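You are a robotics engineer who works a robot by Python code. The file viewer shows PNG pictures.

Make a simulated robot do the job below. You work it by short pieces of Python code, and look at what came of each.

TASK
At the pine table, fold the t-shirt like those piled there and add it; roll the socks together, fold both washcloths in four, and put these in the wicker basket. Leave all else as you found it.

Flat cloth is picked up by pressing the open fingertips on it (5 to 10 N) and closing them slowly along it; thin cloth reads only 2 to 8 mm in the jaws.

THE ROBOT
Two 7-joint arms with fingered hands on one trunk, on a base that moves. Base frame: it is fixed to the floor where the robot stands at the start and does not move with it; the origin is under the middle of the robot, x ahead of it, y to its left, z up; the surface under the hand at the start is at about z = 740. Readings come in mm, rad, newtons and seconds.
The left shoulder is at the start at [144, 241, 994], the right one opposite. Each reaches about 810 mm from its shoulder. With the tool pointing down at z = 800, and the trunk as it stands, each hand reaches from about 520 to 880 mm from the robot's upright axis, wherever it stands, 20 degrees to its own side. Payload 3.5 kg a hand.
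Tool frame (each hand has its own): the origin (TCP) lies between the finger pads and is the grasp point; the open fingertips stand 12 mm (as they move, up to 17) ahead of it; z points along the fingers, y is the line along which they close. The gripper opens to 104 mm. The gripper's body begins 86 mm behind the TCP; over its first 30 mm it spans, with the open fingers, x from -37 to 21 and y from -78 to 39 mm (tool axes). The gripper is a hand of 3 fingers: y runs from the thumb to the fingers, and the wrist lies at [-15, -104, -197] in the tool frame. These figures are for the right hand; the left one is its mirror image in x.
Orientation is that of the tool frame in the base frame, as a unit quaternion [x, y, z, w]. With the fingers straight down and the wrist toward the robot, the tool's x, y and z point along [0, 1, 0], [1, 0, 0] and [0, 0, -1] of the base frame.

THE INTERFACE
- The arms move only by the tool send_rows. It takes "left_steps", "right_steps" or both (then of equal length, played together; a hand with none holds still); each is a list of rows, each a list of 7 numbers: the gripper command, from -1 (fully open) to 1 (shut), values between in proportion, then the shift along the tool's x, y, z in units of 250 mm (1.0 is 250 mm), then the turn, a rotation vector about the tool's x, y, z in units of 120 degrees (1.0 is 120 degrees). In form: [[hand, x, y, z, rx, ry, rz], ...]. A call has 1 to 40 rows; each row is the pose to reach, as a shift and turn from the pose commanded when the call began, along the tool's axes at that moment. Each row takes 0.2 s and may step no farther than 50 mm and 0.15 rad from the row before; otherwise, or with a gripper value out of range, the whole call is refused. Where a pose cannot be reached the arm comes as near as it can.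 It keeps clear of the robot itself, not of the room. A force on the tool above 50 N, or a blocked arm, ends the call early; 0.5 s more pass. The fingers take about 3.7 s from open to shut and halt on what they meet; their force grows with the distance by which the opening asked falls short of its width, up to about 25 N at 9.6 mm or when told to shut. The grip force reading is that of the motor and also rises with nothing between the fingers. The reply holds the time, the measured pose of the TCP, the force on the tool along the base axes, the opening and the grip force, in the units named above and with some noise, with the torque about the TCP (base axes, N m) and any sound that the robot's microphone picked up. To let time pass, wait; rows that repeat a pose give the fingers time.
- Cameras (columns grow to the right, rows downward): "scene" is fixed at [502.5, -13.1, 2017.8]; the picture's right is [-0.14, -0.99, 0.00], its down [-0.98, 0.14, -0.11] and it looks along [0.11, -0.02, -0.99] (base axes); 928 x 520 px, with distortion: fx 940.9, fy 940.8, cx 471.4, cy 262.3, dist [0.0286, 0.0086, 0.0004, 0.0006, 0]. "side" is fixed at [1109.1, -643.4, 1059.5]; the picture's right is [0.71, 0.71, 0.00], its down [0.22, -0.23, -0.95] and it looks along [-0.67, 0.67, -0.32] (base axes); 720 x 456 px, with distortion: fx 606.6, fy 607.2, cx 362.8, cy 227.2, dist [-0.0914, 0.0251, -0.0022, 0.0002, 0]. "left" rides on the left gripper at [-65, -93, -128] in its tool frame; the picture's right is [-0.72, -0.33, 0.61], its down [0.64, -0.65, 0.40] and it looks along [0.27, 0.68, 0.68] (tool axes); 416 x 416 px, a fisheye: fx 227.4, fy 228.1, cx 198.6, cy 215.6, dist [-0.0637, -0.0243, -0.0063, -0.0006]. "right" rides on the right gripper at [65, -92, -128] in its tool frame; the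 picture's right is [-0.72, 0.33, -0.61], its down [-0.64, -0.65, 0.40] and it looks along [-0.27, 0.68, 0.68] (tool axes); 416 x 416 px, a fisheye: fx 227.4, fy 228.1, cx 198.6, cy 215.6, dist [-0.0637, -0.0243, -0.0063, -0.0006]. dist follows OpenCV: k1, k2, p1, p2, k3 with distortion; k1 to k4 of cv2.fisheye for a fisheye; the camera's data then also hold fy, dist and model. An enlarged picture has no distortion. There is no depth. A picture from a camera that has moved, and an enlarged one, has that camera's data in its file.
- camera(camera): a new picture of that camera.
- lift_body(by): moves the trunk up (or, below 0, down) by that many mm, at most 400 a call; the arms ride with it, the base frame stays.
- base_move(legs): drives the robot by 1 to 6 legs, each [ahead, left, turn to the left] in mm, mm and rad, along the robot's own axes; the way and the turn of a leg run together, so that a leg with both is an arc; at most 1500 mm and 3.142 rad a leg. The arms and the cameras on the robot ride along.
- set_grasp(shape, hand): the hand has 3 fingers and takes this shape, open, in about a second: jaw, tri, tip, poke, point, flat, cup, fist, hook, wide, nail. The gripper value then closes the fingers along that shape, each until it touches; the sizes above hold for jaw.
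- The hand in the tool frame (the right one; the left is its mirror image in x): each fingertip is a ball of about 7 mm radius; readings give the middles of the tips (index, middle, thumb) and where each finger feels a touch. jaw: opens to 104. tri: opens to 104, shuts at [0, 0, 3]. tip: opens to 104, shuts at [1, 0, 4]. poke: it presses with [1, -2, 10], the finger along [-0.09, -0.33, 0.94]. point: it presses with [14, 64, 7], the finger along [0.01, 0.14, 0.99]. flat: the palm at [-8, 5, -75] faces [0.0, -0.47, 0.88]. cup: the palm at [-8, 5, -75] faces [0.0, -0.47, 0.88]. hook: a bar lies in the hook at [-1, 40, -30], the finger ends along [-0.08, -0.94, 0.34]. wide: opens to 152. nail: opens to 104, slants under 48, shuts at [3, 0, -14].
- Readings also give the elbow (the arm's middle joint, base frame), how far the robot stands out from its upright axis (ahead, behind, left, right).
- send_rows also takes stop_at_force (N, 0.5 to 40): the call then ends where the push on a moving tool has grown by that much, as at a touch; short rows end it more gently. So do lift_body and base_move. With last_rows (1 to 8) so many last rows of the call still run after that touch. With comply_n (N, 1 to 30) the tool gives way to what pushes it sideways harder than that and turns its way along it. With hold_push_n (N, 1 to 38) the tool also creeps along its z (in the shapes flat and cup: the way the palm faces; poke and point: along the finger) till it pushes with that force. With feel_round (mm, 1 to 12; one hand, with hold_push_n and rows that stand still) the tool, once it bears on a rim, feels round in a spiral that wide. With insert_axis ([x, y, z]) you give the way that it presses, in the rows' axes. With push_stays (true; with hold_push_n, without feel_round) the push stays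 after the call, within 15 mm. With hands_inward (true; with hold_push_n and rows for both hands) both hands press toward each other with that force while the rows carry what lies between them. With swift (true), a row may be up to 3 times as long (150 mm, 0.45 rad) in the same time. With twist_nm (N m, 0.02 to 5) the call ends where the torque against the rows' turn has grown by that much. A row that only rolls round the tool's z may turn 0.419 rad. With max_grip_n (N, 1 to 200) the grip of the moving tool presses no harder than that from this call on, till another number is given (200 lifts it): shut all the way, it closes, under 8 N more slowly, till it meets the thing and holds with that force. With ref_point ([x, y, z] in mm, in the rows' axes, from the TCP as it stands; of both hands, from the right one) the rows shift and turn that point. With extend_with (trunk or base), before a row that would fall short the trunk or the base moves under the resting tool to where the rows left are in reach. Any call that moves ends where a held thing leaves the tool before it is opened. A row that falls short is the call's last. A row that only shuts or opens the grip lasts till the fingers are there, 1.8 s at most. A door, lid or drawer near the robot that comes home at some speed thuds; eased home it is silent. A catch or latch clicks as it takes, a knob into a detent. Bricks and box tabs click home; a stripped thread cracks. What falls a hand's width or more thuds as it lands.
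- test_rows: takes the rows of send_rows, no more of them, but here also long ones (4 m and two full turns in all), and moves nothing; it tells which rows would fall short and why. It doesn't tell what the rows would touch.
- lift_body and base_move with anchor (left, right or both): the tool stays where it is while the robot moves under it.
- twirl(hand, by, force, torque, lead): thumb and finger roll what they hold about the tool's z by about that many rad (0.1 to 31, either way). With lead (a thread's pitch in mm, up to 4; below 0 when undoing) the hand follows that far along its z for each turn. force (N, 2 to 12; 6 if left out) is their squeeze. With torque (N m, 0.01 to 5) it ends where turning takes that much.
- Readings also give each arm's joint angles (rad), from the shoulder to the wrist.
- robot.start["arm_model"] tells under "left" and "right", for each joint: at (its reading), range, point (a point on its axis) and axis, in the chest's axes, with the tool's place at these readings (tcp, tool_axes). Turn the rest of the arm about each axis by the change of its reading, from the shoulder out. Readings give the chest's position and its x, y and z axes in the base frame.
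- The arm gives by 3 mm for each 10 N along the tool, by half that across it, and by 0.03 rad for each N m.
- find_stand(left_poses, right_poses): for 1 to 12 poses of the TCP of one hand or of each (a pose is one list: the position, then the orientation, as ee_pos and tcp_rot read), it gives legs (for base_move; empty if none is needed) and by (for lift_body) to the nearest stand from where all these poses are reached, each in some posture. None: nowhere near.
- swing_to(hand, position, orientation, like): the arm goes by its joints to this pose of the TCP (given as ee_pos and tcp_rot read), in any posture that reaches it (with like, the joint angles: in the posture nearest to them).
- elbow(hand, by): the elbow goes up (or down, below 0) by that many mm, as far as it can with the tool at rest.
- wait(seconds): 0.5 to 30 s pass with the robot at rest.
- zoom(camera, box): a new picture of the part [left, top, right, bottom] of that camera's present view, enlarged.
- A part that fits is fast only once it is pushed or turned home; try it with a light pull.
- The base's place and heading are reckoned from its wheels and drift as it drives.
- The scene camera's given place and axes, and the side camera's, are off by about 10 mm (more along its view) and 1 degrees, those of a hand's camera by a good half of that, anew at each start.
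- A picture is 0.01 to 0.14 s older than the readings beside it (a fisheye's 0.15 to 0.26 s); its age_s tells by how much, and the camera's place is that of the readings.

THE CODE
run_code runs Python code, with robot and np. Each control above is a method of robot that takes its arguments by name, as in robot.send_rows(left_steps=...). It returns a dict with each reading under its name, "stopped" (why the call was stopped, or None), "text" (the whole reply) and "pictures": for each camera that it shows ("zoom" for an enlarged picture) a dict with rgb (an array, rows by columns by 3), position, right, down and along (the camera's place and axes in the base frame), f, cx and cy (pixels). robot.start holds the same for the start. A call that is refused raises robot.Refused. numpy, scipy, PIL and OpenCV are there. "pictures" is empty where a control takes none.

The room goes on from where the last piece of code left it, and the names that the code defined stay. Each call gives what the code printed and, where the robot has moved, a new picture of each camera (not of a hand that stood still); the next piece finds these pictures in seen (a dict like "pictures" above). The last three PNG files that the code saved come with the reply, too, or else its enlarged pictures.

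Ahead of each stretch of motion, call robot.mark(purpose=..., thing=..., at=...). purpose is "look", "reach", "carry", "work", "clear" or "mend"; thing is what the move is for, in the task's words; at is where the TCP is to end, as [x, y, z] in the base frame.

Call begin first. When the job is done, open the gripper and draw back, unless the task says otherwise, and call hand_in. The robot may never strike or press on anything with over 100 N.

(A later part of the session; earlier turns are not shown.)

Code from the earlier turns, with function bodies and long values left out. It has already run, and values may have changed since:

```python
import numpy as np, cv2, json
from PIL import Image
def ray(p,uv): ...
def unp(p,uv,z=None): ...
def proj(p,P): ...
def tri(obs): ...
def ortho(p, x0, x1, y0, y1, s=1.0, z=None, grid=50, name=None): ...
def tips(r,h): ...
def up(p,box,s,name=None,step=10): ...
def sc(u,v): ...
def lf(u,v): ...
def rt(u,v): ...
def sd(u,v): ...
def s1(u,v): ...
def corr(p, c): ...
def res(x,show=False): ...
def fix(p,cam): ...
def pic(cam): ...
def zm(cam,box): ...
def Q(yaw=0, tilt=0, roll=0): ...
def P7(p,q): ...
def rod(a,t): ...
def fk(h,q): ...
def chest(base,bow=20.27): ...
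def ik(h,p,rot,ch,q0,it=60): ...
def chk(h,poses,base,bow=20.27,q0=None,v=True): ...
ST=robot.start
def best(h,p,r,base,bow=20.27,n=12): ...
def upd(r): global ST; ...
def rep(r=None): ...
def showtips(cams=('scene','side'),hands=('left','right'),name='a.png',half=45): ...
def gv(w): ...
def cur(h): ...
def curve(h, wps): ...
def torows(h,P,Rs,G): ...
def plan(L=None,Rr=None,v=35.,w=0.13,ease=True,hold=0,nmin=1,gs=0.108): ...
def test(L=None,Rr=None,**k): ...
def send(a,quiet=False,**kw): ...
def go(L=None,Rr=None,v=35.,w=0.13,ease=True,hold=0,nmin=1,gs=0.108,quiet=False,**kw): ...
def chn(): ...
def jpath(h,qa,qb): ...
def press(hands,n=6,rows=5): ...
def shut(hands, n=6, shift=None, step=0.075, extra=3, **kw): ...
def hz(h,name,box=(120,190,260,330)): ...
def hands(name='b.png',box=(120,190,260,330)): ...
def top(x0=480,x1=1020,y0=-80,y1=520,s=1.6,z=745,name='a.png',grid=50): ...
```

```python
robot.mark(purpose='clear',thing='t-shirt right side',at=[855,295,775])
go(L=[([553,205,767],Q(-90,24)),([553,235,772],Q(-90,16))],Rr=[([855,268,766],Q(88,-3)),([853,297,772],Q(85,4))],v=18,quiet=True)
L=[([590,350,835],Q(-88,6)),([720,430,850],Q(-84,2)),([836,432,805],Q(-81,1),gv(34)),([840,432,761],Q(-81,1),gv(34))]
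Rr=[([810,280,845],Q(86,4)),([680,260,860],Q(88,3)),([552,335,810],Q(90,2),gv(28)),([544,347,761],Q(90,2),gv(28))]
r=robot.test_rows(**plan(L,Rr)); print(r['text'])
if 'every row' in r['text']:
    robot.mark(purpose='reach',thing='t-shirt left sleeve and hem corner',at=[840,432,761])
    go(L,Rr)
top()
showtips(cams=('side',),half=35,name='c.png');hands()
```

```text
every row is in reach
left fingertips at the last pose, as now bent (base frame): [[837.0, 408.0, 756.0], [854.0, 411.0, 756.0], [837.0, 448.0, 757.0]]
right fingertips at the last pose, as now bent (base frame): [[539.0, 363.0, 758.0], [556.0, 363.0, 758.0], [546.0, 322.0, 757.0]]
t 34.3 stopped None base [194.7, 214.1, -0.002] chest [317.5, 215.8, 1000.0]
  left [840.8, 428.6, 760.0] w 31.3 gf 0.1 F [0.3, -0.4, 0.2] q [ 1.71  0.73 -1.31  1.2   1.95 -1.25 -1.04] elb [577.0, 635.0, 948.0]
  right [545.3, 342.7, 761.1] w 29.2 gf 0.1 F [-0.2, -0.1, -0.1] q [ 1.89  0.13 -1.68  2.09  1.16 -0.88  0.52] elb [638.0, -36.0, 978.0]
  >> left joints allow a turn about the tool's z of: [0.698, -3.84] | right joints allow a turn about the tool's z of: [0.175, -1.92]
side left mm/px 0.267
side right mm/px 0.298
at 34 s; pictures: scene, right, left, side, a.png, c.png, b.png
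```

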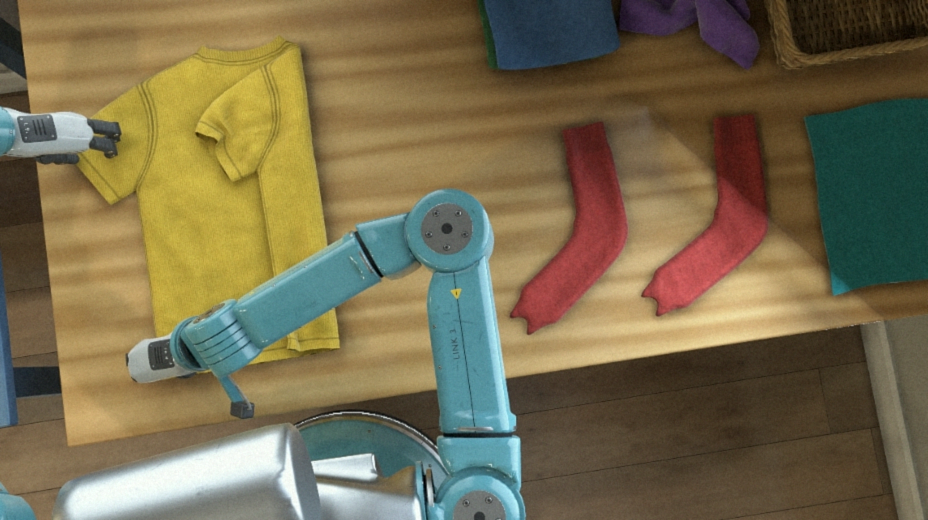

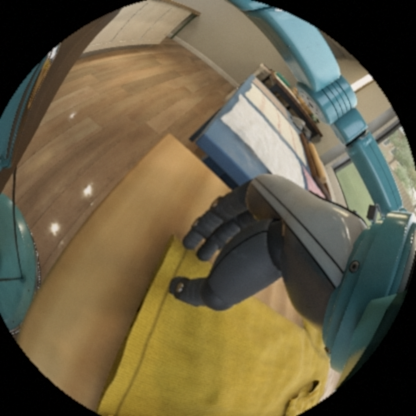

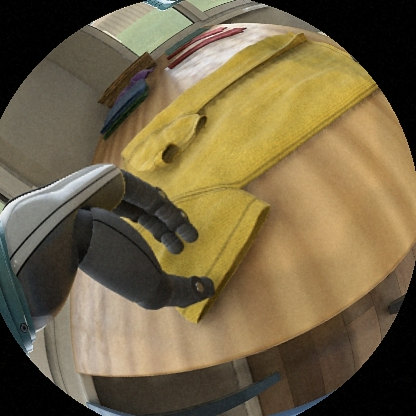

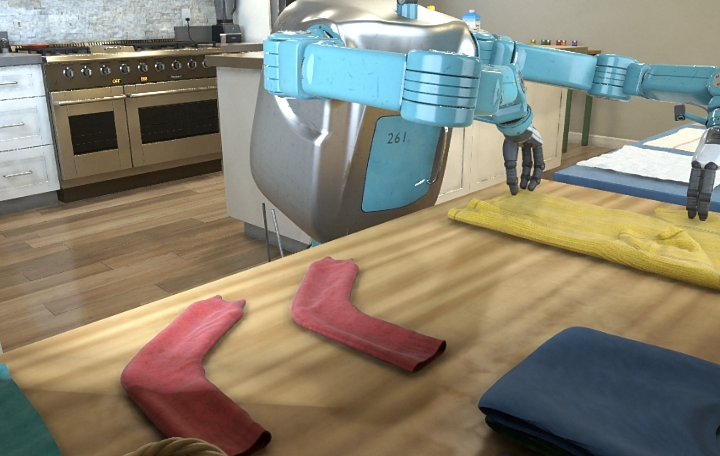

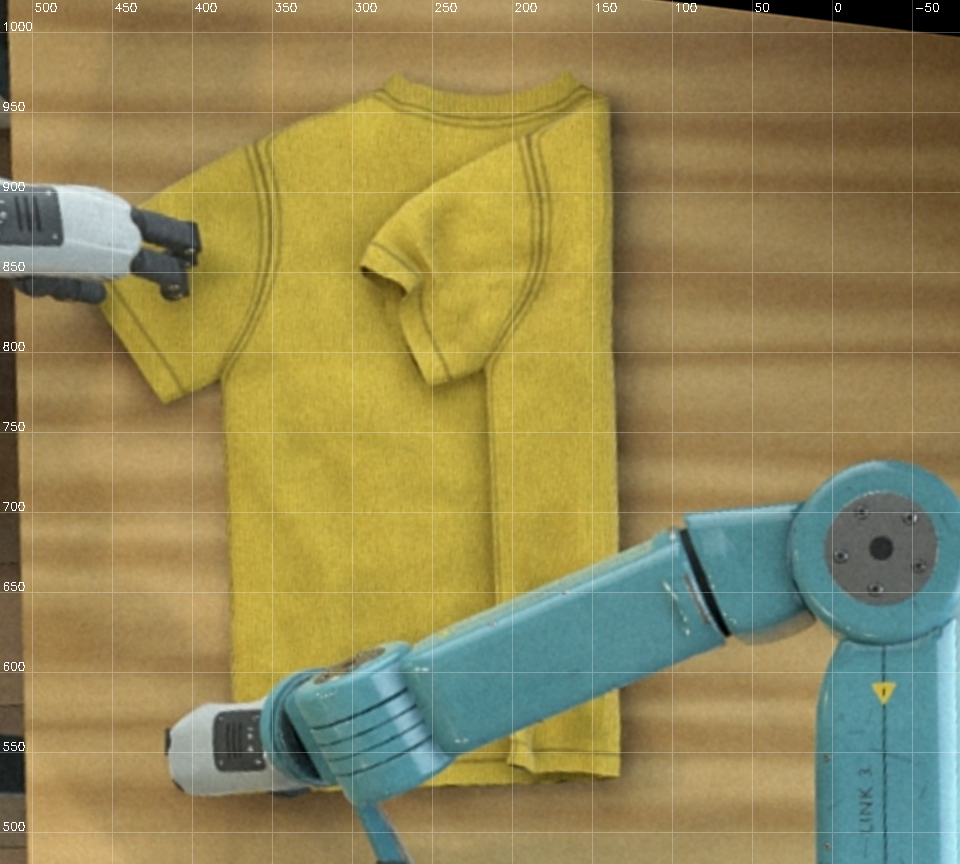

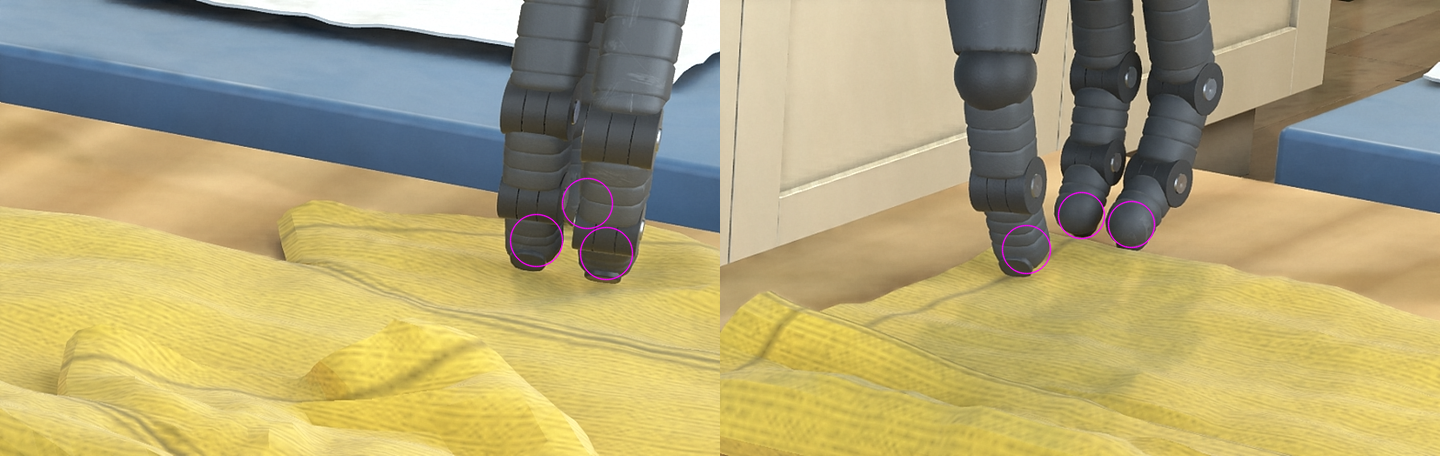

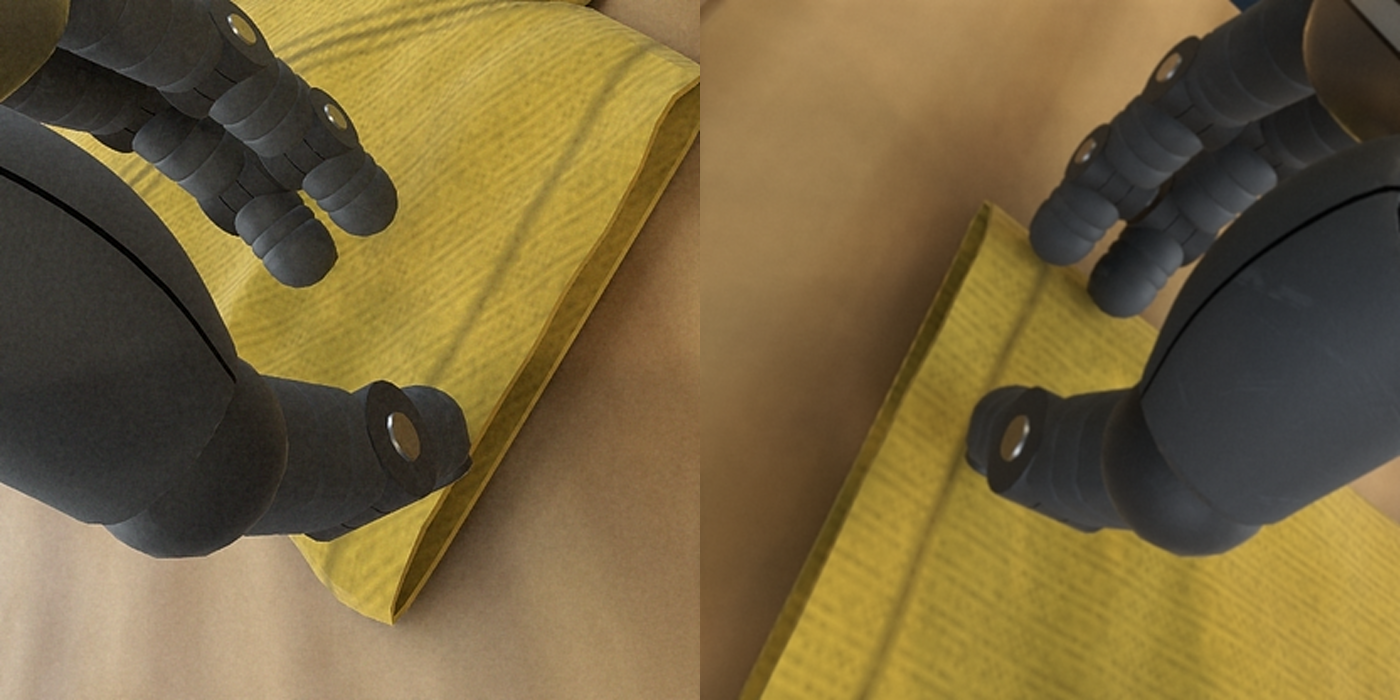

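```python
press(['left','right'])
robot.mark(purpose='work',thing='t-shirt left side',at=[840,415,753])
shut(['left','right'],shift={'left':17,'right':-15},extra=5)
top();hands()
```

```text
t 35.5 stopped None base [194.7, 214.0, -0.002] chest [316.7, 215.6, 1000.3]
  left [840.6, 427.7, 753.6] w 31.5 gf 0.0 F [-0.1, 0.2, 5.9] q [ 1.7   0.72 -1.31  1.2   1.94 -1.24 -1.05] elb [577.0, 634.0, 945.0]
  right [544.9, 343.5, 753.7] w 29.6 gf 0.0 F [0.3, -0.8, 8.0] q [ 1.87  0.13 -1.69  2.08  1.14 -0.87  0.51] elb [637.0, -35.0, 973.0]
  >> left joints allow a turn about the tool's z of: [0.698, -3.84] | right joints allow a turn about the tool's z of: [0.175, -1.92]
t 38.8 stopped None base [194.7, 214.1, -0.002] chest [316.9, 215.7, 1000.1]
  left [843.6, 411.2, 751.5] w 5.0 gf 25.2 F [0.0, 0.9, 6.8] q [ 1.69  0.69 -1.31  1.2   1.92 -1.22 -1.02] elb [583.0, 626.0, 942.0]
  right [545.6, 329.2, 752.0] w 5.5 gf 24.9 F [1.9, 1.3, 6.8] q [ 1.86  0.18 -1.69  2.12  1.13 -0.87  0.51] elb [636.0, -51.0, 970.0]
  >> left joints allow a turn about the tool's z of: [0.698, -3.665] | right joints allow a turn about the tool's z of: [0.175, -2.269]
at 39 s; pictures: scene, right, left, side, a.png, b.png
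```

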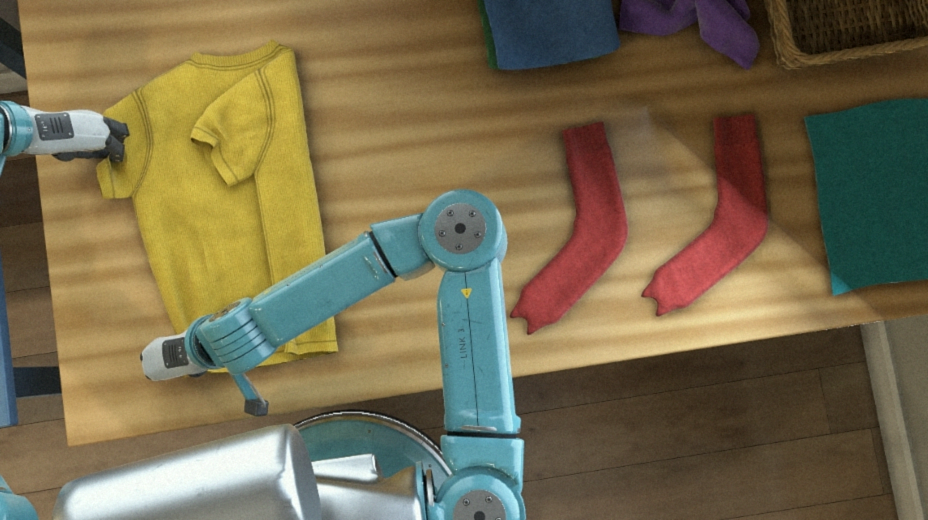

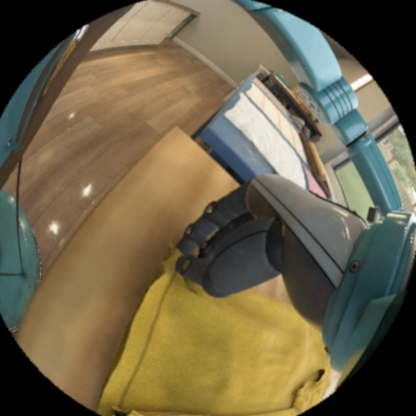

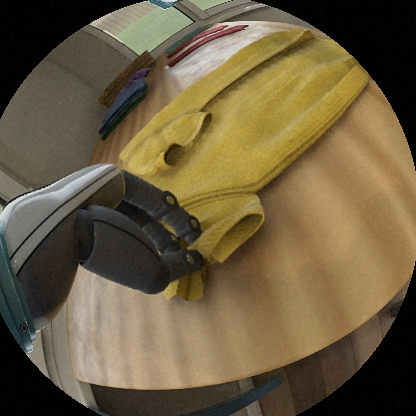

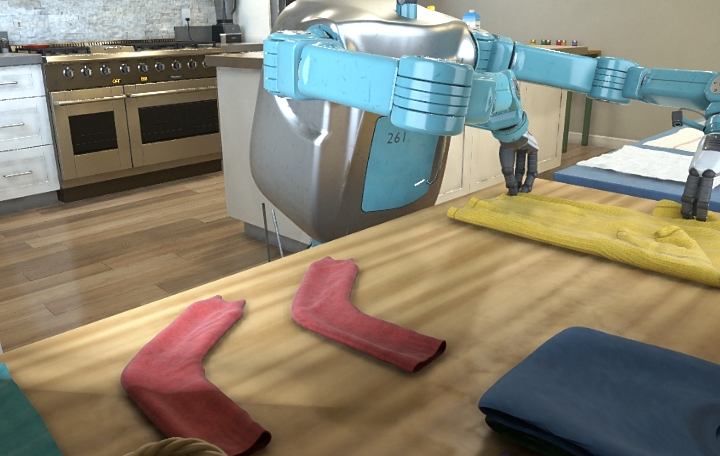

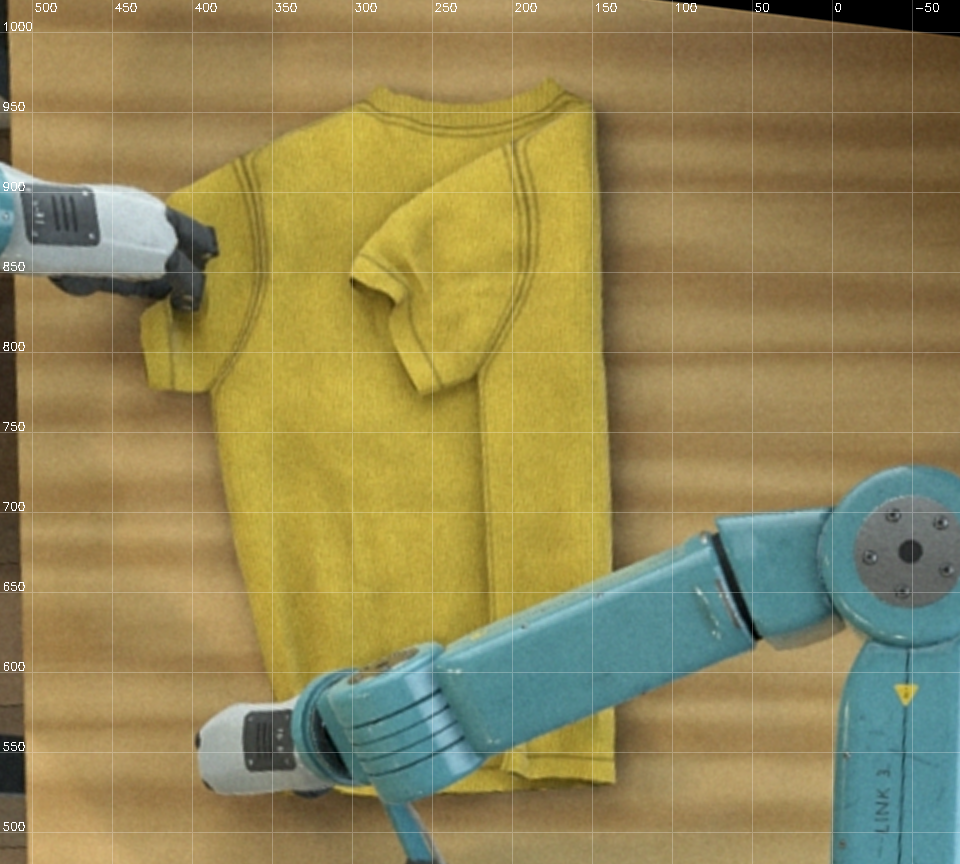

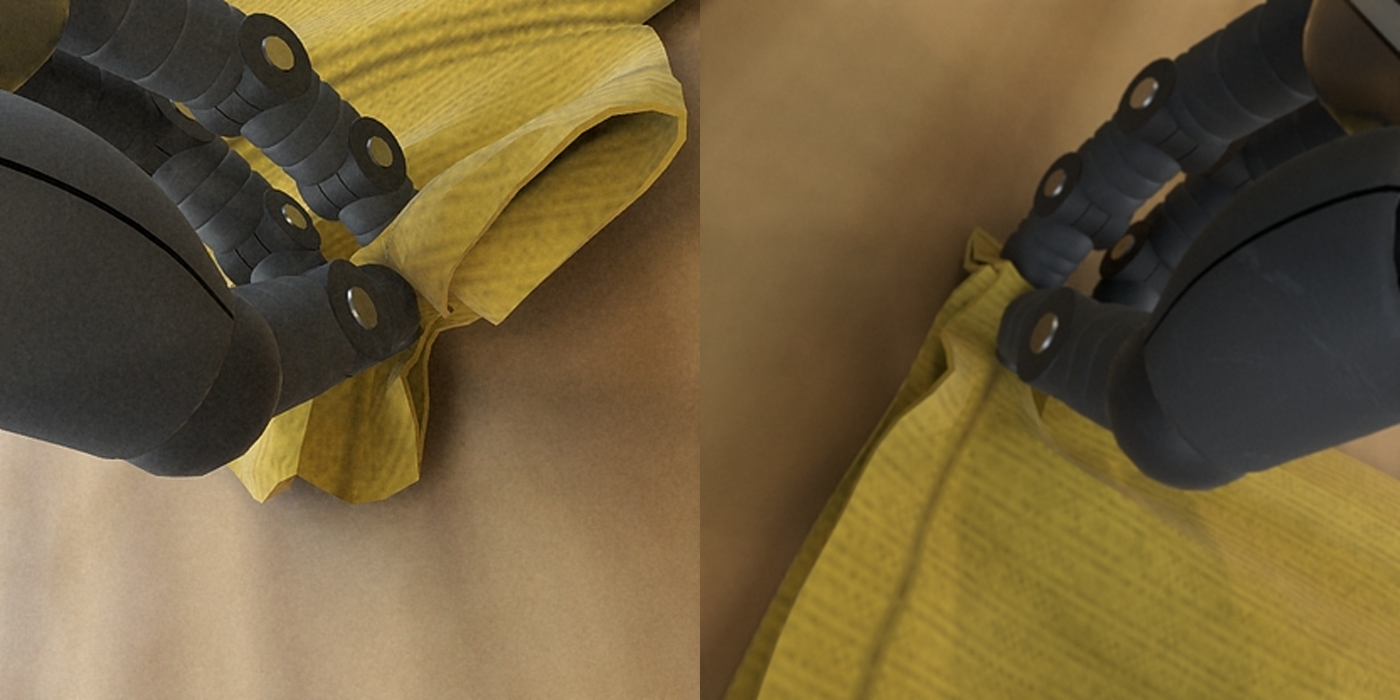

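```python
L=[([843,395,803],Q(-82)),([845,337,843],Q(-85)),([847,275,832],Q(-88,-3)),([848,245,802],Q(-90,-7)),([848,232,769],Q(-90,-10))]
Rr=[([545,329,775],Q(90,4)),([545,313,788],Q(90,10)),([545,297,786],Q(90,18)),([545,287,777],Q(90,26)),([545,281,765],Q(90,30))]
r=robot.test_rows(**plan(L,Rr,v=22)); print(r['text'])
if 'every row' in r['text']:
    robot.mark(purpose='work',thing='t-shirt left side',at=[848,232,769])
    go(L,Rr,v=22)
top();hands()
```

```text
every row is in reach
left fingertips at the last pose, as now bent (base frame): [[837.0, 220.0, 760.0], [860.0, 222.0, 762.0], [847.0, 229.0, 765.0]]
right fingertips at the last pose, as now bent (base frame): [[536.0, 286.0, 764.0], [555.0, 280.0, 763.0], [542.0, 274.0, 760.0]]
t 42.1 stopped None base [194.7, 214.1, -0.002] chest [317.3, 215.8, 1000.3]
  left [849.4, 228.3, 764.9] w 0.8 gf 24.9 F [0.3, 0.0, 0.6] q [ 1.84  0.12 -1.45  0.87  1.79 -1.28 -0.87] elb [639.0, 464.0, 972.0]
  right [545.5, 277.0, 761.9] w 3.8 gf 25.3 F [0.0, 1.8, -1.7] q [ 1.57  0.67 -1.67  2.35  0.87 -0.4   0.31] elb [572.0, -190.0, 901.0]
  >> left joints allow a turn about the tool's z of: [0.175, -2.618] | right joints allow a turn about the tool's z of: [0.349, -2.618]
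at 43 s; pictures: scene, right, left, side, a.png, b.png
```

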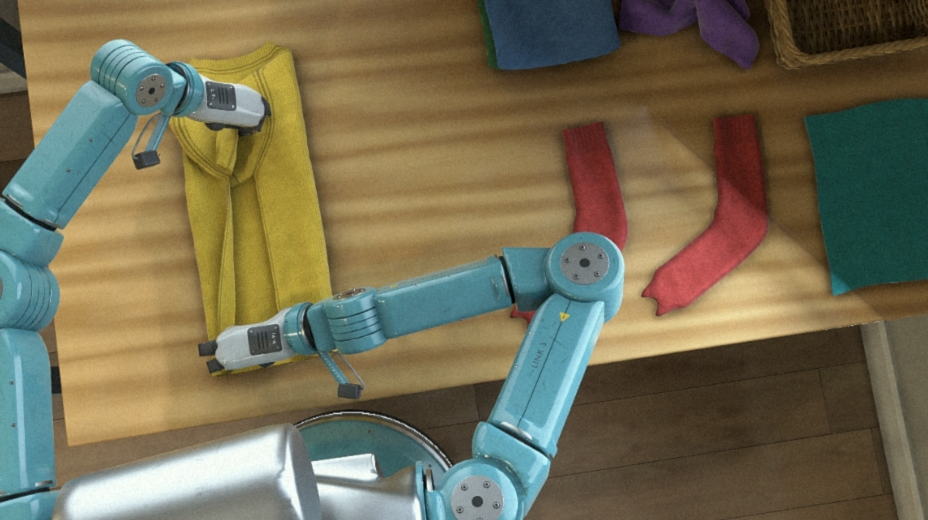

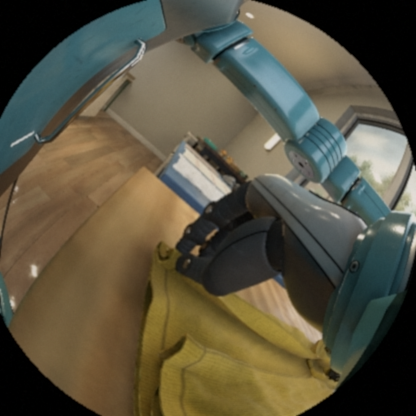

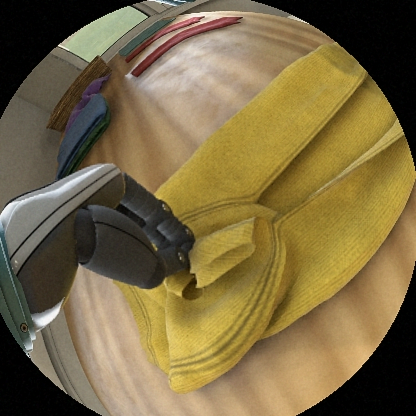

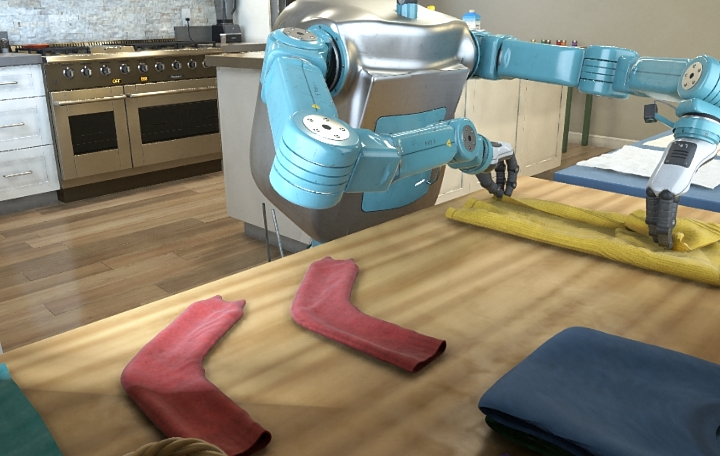

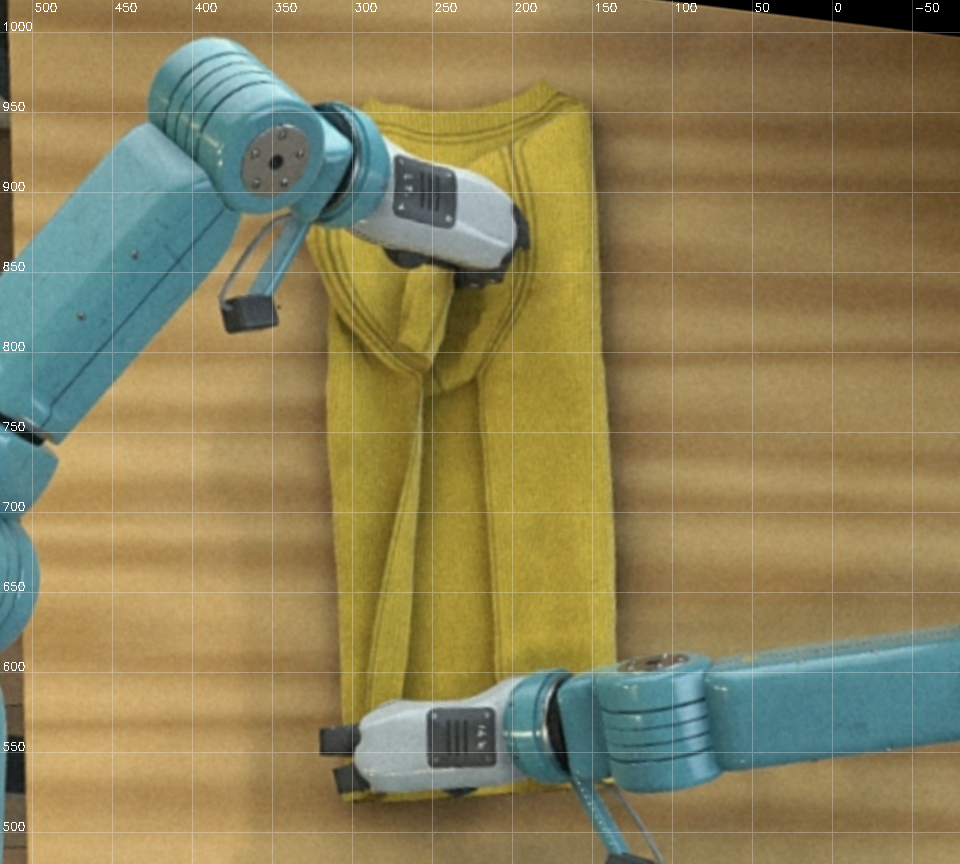

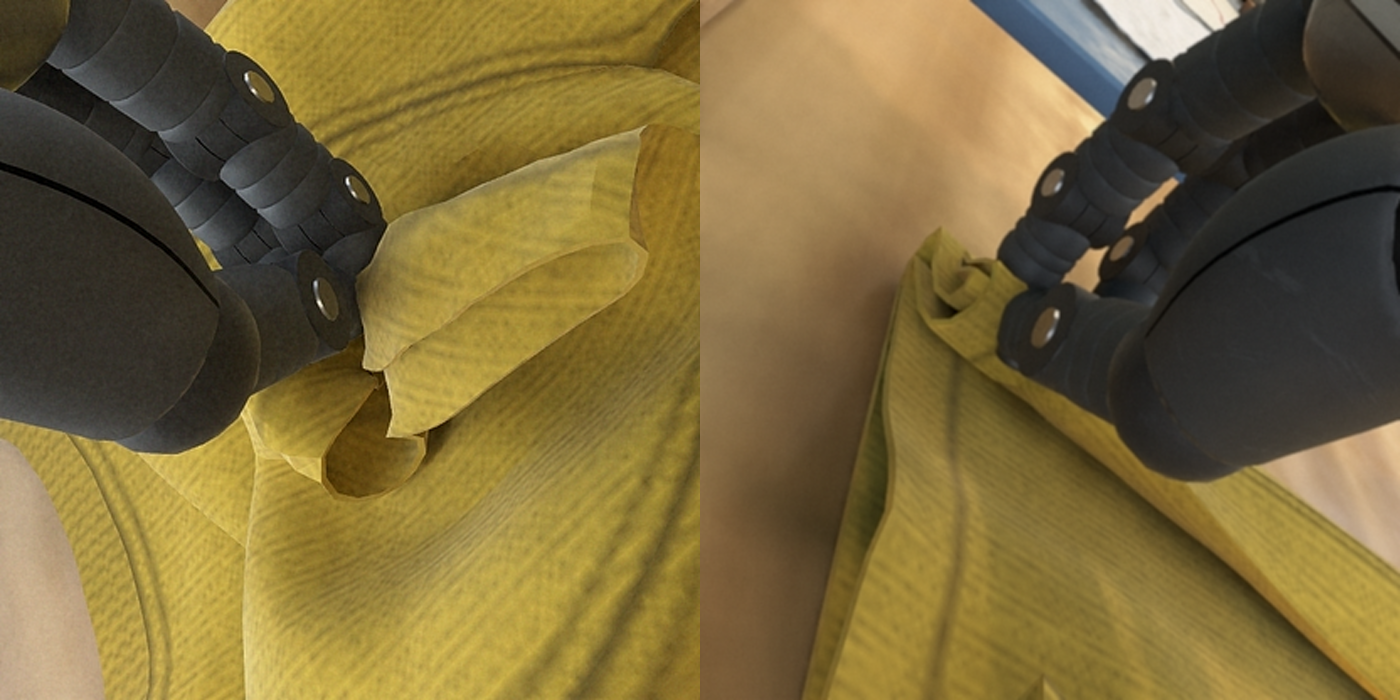

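```python
go(L=[([847,221,769],None,1)],Rr=[([545,279,764],None,1)],quiet=True)
robot.mark(purpose='clear',thing='t-shirt left side',at=[850,150,790])
go(L=[([847,216,771],None,gv(26))],Rr=[([545,275,767],None,gv(24))],hold=1,quiet=True)
go(L=[([847,188,770],Q(-88,-3)),([846,160,775],Q(-84,4)),([835,150,815],Q(-75,4))],Rr=[([545,250,765],Q(90,23)),([545,220,770],Q(90,15)),([550,195,810],Q(80,8))],v=18)
top();hands(box=(40,60,340,360))
```

```text
t 47.2 stopped None base [194.7, 214.0, -0.002] chest [317.3, 215.8, 1000.3]
  left [840.4, 146.9, 799.3] w 26.2 gf 0.0 F [0.0, -0.9, -0.4] q [ 1.83  0.13 -1.41  1.06  1.75 -1.02 -0.52] elb [639.0, 467.0, 970.0]
  right [550.3, 201.9, 787.6] w 24.1 gf 0.1 F [-0.8, 1.1, -1.5] q [ 1.91  0.78 -1.71  2.51  1.16 -0.69  0.4 ] elb [568.0, -218.0, 986.0]
  >> right hand out of reach, approached as far as the arm can: row 6 (row 6: joint 4 at its end (1 is at the shoulder); short by 9.0 mm and 0.035 rad) | left joints allow a turn about the tool's z of: [0.349, -2.269] | right joints allow a turn about the tool's z of: [0.0, -3.84]
at 48 s; pictures: scene, right, left, side, a.png, b.png
```

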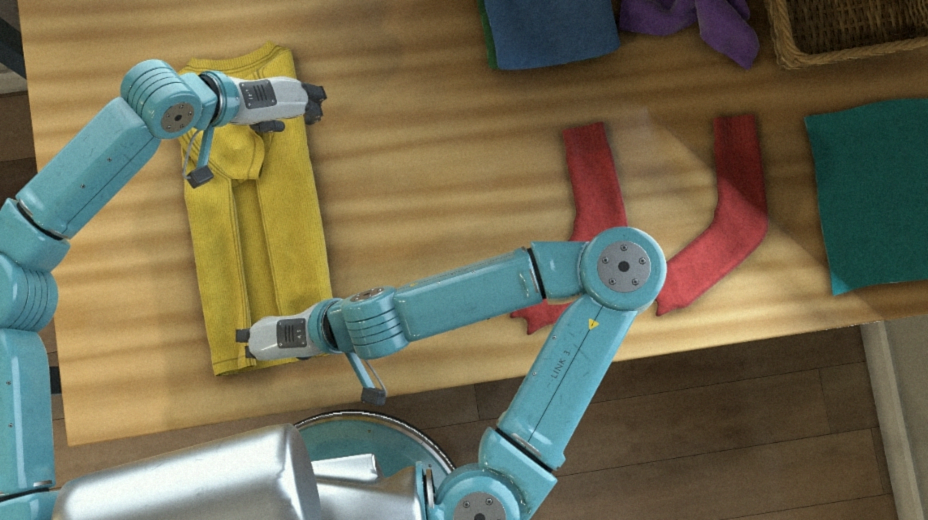

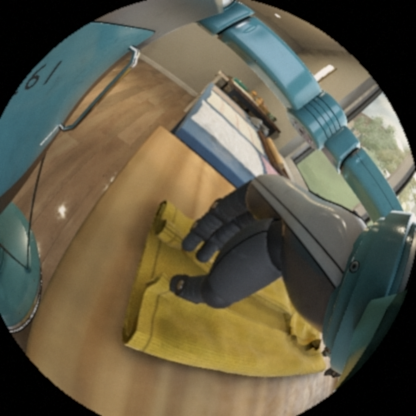

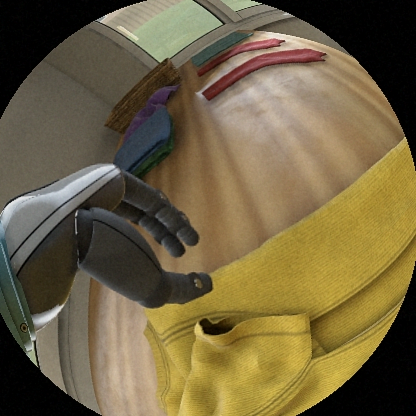

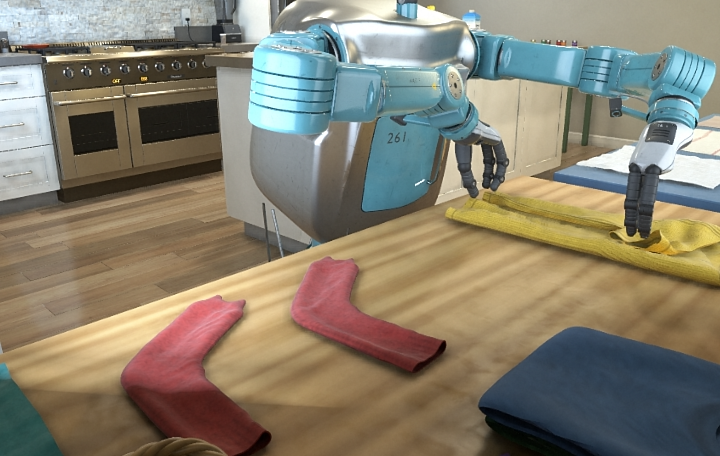

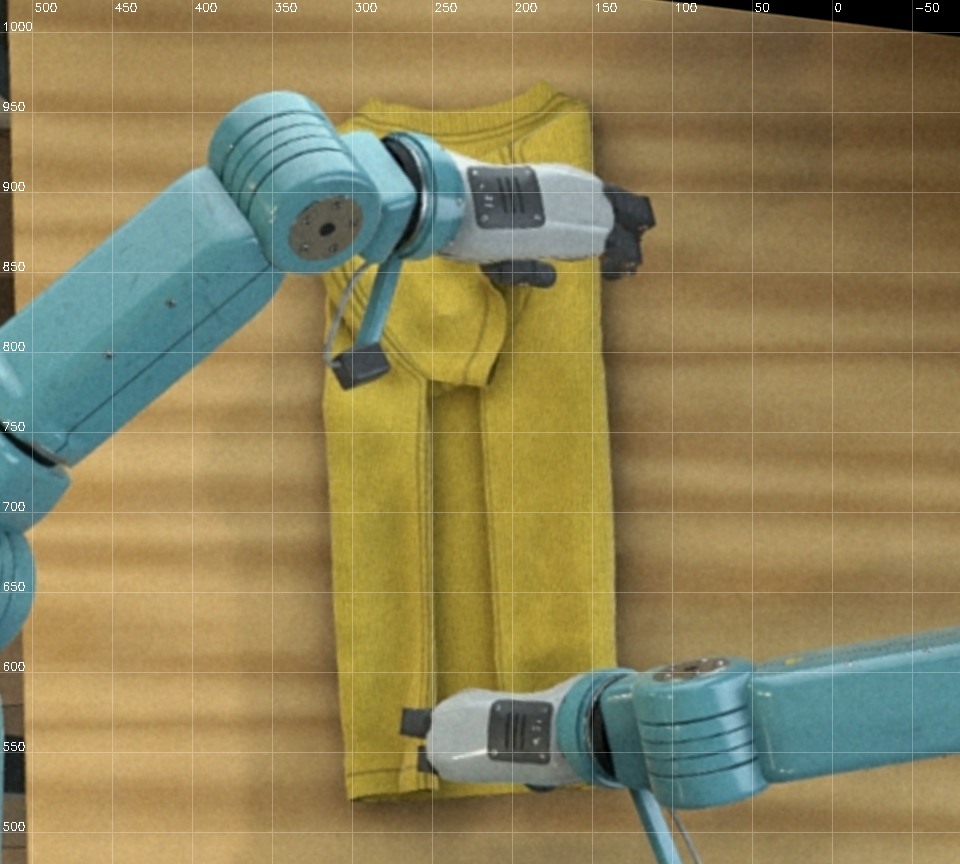

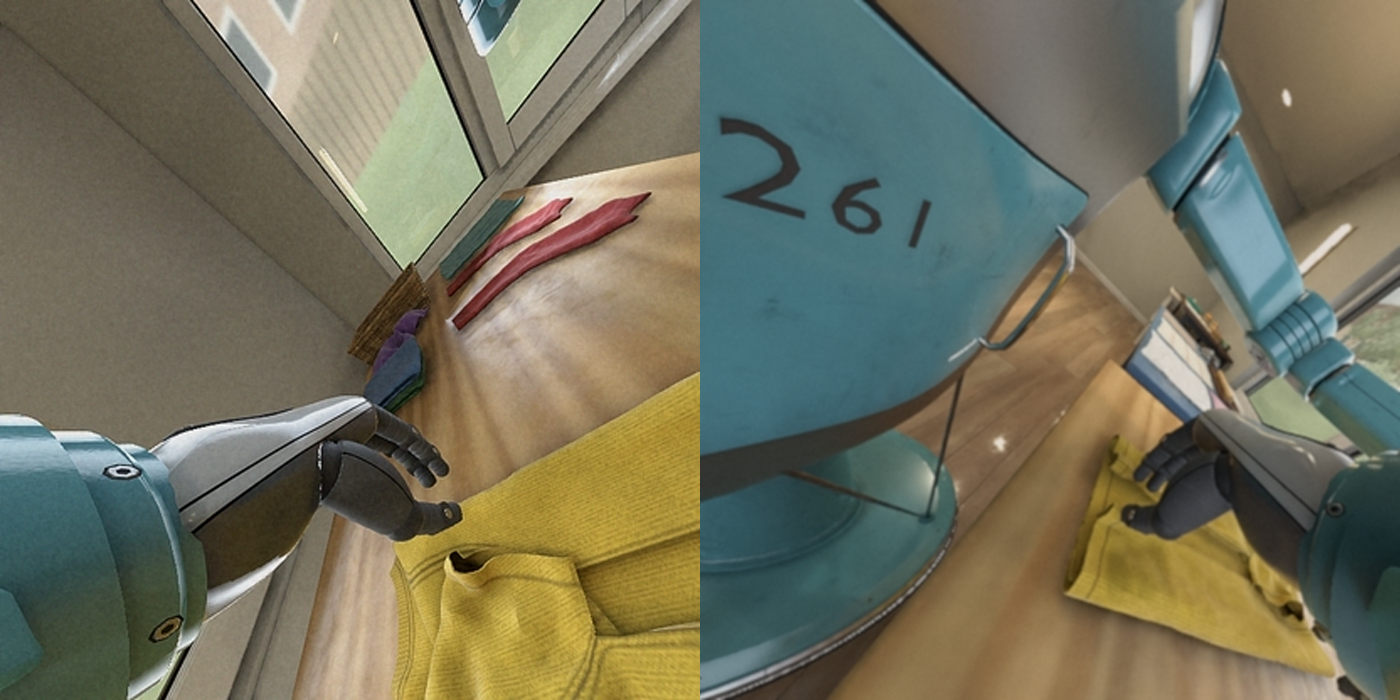

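```python
L=[([865,240,835],Q(-55,2)),([910,300,820],Q(-30,1),gv(34)),([921,302,772],Q(-22,1),gv(34))]
Rr=[([650,160,835],Q(62,4)),([860,155,830],Q(32,2),gv(34)),([927,169,772],Q(24,1),gv(34))]
r=robot.test_rows(**plan(L,Rr,v=40)); print(r['text'])
if 'every row' in r['text']:
    robot.mark(purpose='reach',thing='t-shirt shoulders',at=[927,169,772])
    go(L,Rr,v=40)
top();hands(box=(90,150,300,360));showtips(cams=('scene',),half=35,name='c.png')
```

```text
every row is in reach
left fingertips at the last pose, as now bent (base frame): [[938.0, 285.0, 768.0], [944.0, 301.0, 768.0], [902.0, 306.0, 769.0]]
right fingertips at the last pose, as now bent (base frame): [[942.0, 178.0, 769.0], [949.0, 162.0, 769.0], [910.0, 157.0, 770.0]]
t 50.6 stopped None base [194.7, 214.0, -0.002] chest [317.1, 215.9, 1000.7]
  left [921.5, 298.8, 771.9] w 34.0 gf 0.1 F [0.3, -0.1, 0.4] q [ 1.9   0.4  -1.62  1.26  1.21 -0.94  0.62] elb [626.0, 546.0, 986.0]
  right [927.6, 165.1, 773.0] w 33.4 gf 0.1 F [-0.7, -0.2, -0.2] q [ 1.95  0.28 -1.71  1.15  1.3  -0.88  0.58] elb [633.0, -82.0, 997.0]
  >> left joints allow a turn about the tool's z of: [0.873, -1.396] | right joints allow a turn about the tool's z of: [1.222, -0.873]
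scene left mm/px 0.237
scene right mm/px 0.237
at 51 s; pictures: scene, right, left, side, a.png, b.png, c.png
```

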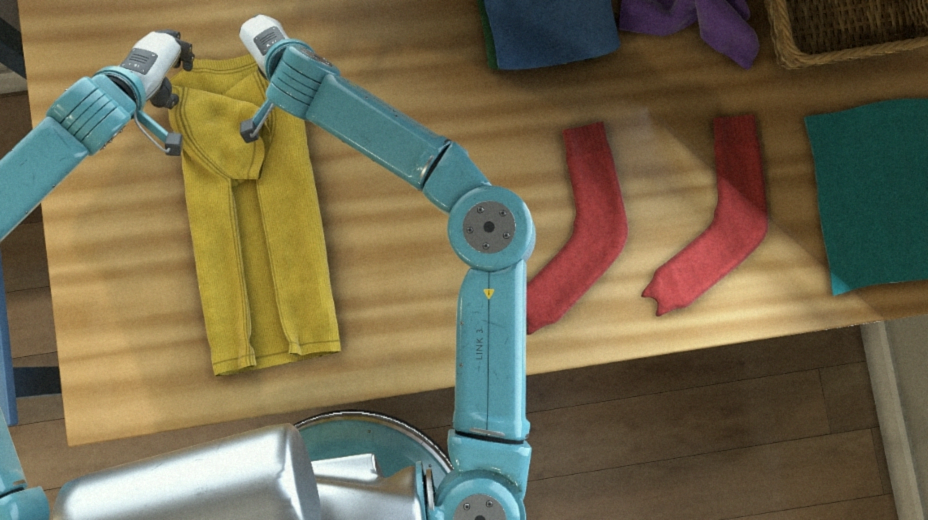

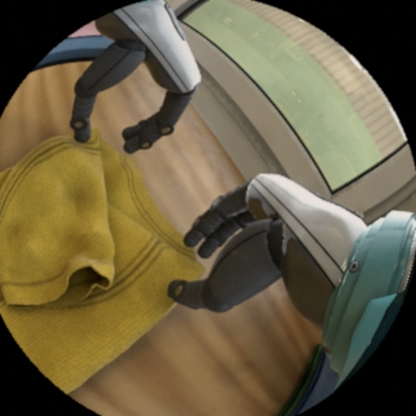

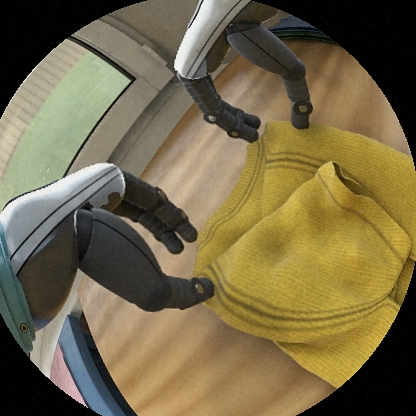

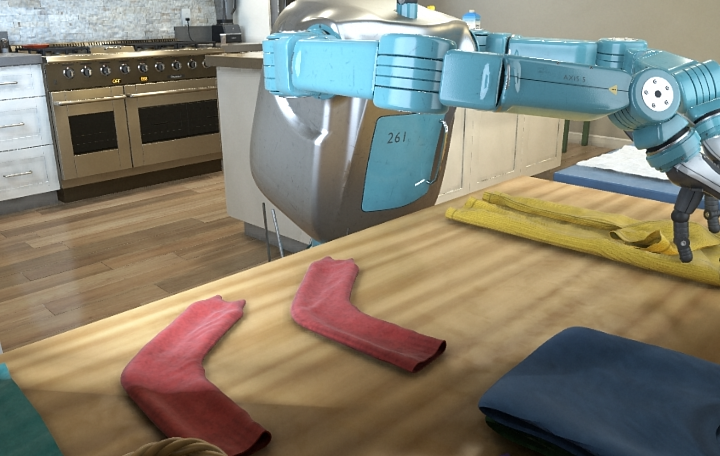

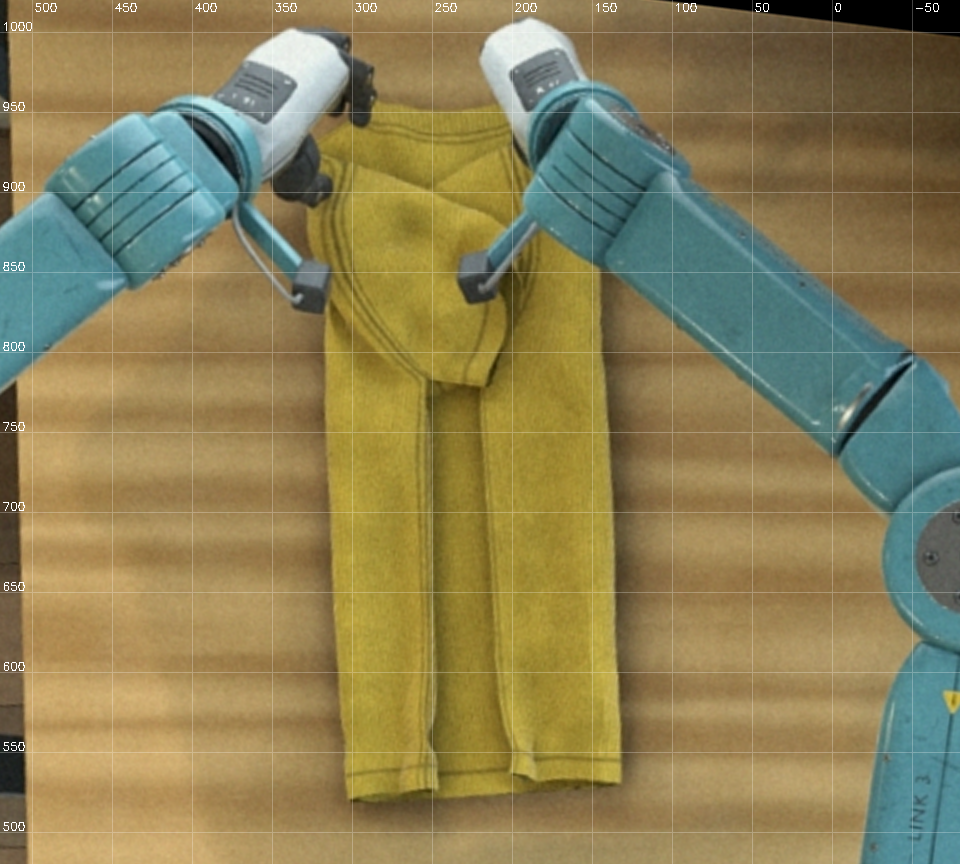

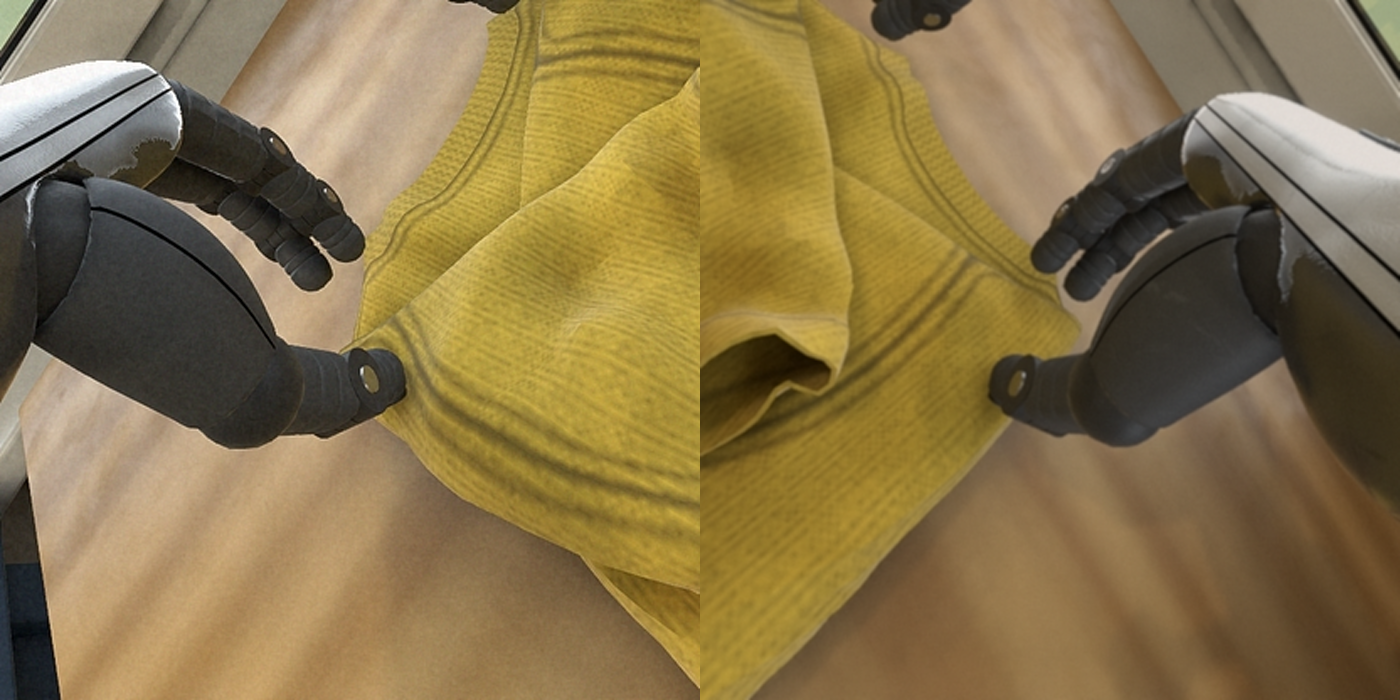

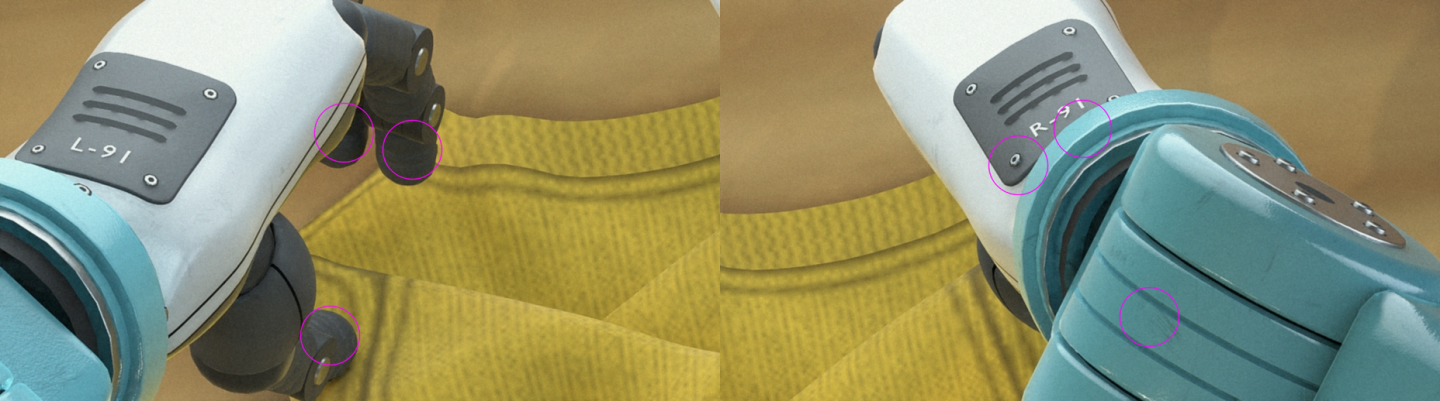

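```python
go(L=[([913,302,761],Q(-20,1))],Rr=[([924,170,760],Q(22,1))],quiet=True)
press(['left','right'],n=7)
robot.mark(purpose='work',thing='t-shirt shoulders',at=[912,166,755])
shut(['left','right'],n=7,shift={'left':-13,'right':-13},extra=5)
top();hands()
```

```text
t 53.2 stopped None base [194.7, 214.0, -0.002] chest [316.1, 215.8, 1000.6]
  left [913.6, 298.0, 755.1] w 32.5 gf 0.1 F [0.4, 0.6, 7.1] q [ 1.9   0.41 -1.68  1.31  1.15 -0.91  0.72] elb [625.0, 550.0, 982.0]
  right [925.3, 166.4, 756.0] w 33.2 gf 0.0 F [-0.1, -0.5, 7.4] q [ 1.92  0.28 -1.73  1.16  1.24 -0.86  0.66] elb [633.0, -81.0, 989.0]
  >> left joints allow a turn about the tool's z of: [1.047, -1.571] | right joints allow a turn about the tool's z of: [1.222, -0.873]
t 56.6 stopped None base [194.7, 214.0, -0.002] chest [316.2, 215.7, 1000.5]
  left [902.1, 302.3, 751.0] w 2.5 gf 25.3 F [0.2, -1.4, 5.4] q [ 1.89  0.45 -1.68  1.39  1.11 -0.91  0.78] elb [621.0, 562.0, 980.0]
  right [913.5, 162.8, 754.0] w 4.2 gf 25.5 F [0.7, 0.9, 8.1] q [ 1.92  0.32 -1.73  1.26  1.18 -0.87  0.73] elb [630.0, -95.0, 989.0]
  >> left joints allow a turn about the tool's z of: [1.222, -1.571] | right joints allow a turn about the tool's z of: [1.396, -1.047]
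at 57 s; pictures: scene, right, left, side, a.png, b.png
```

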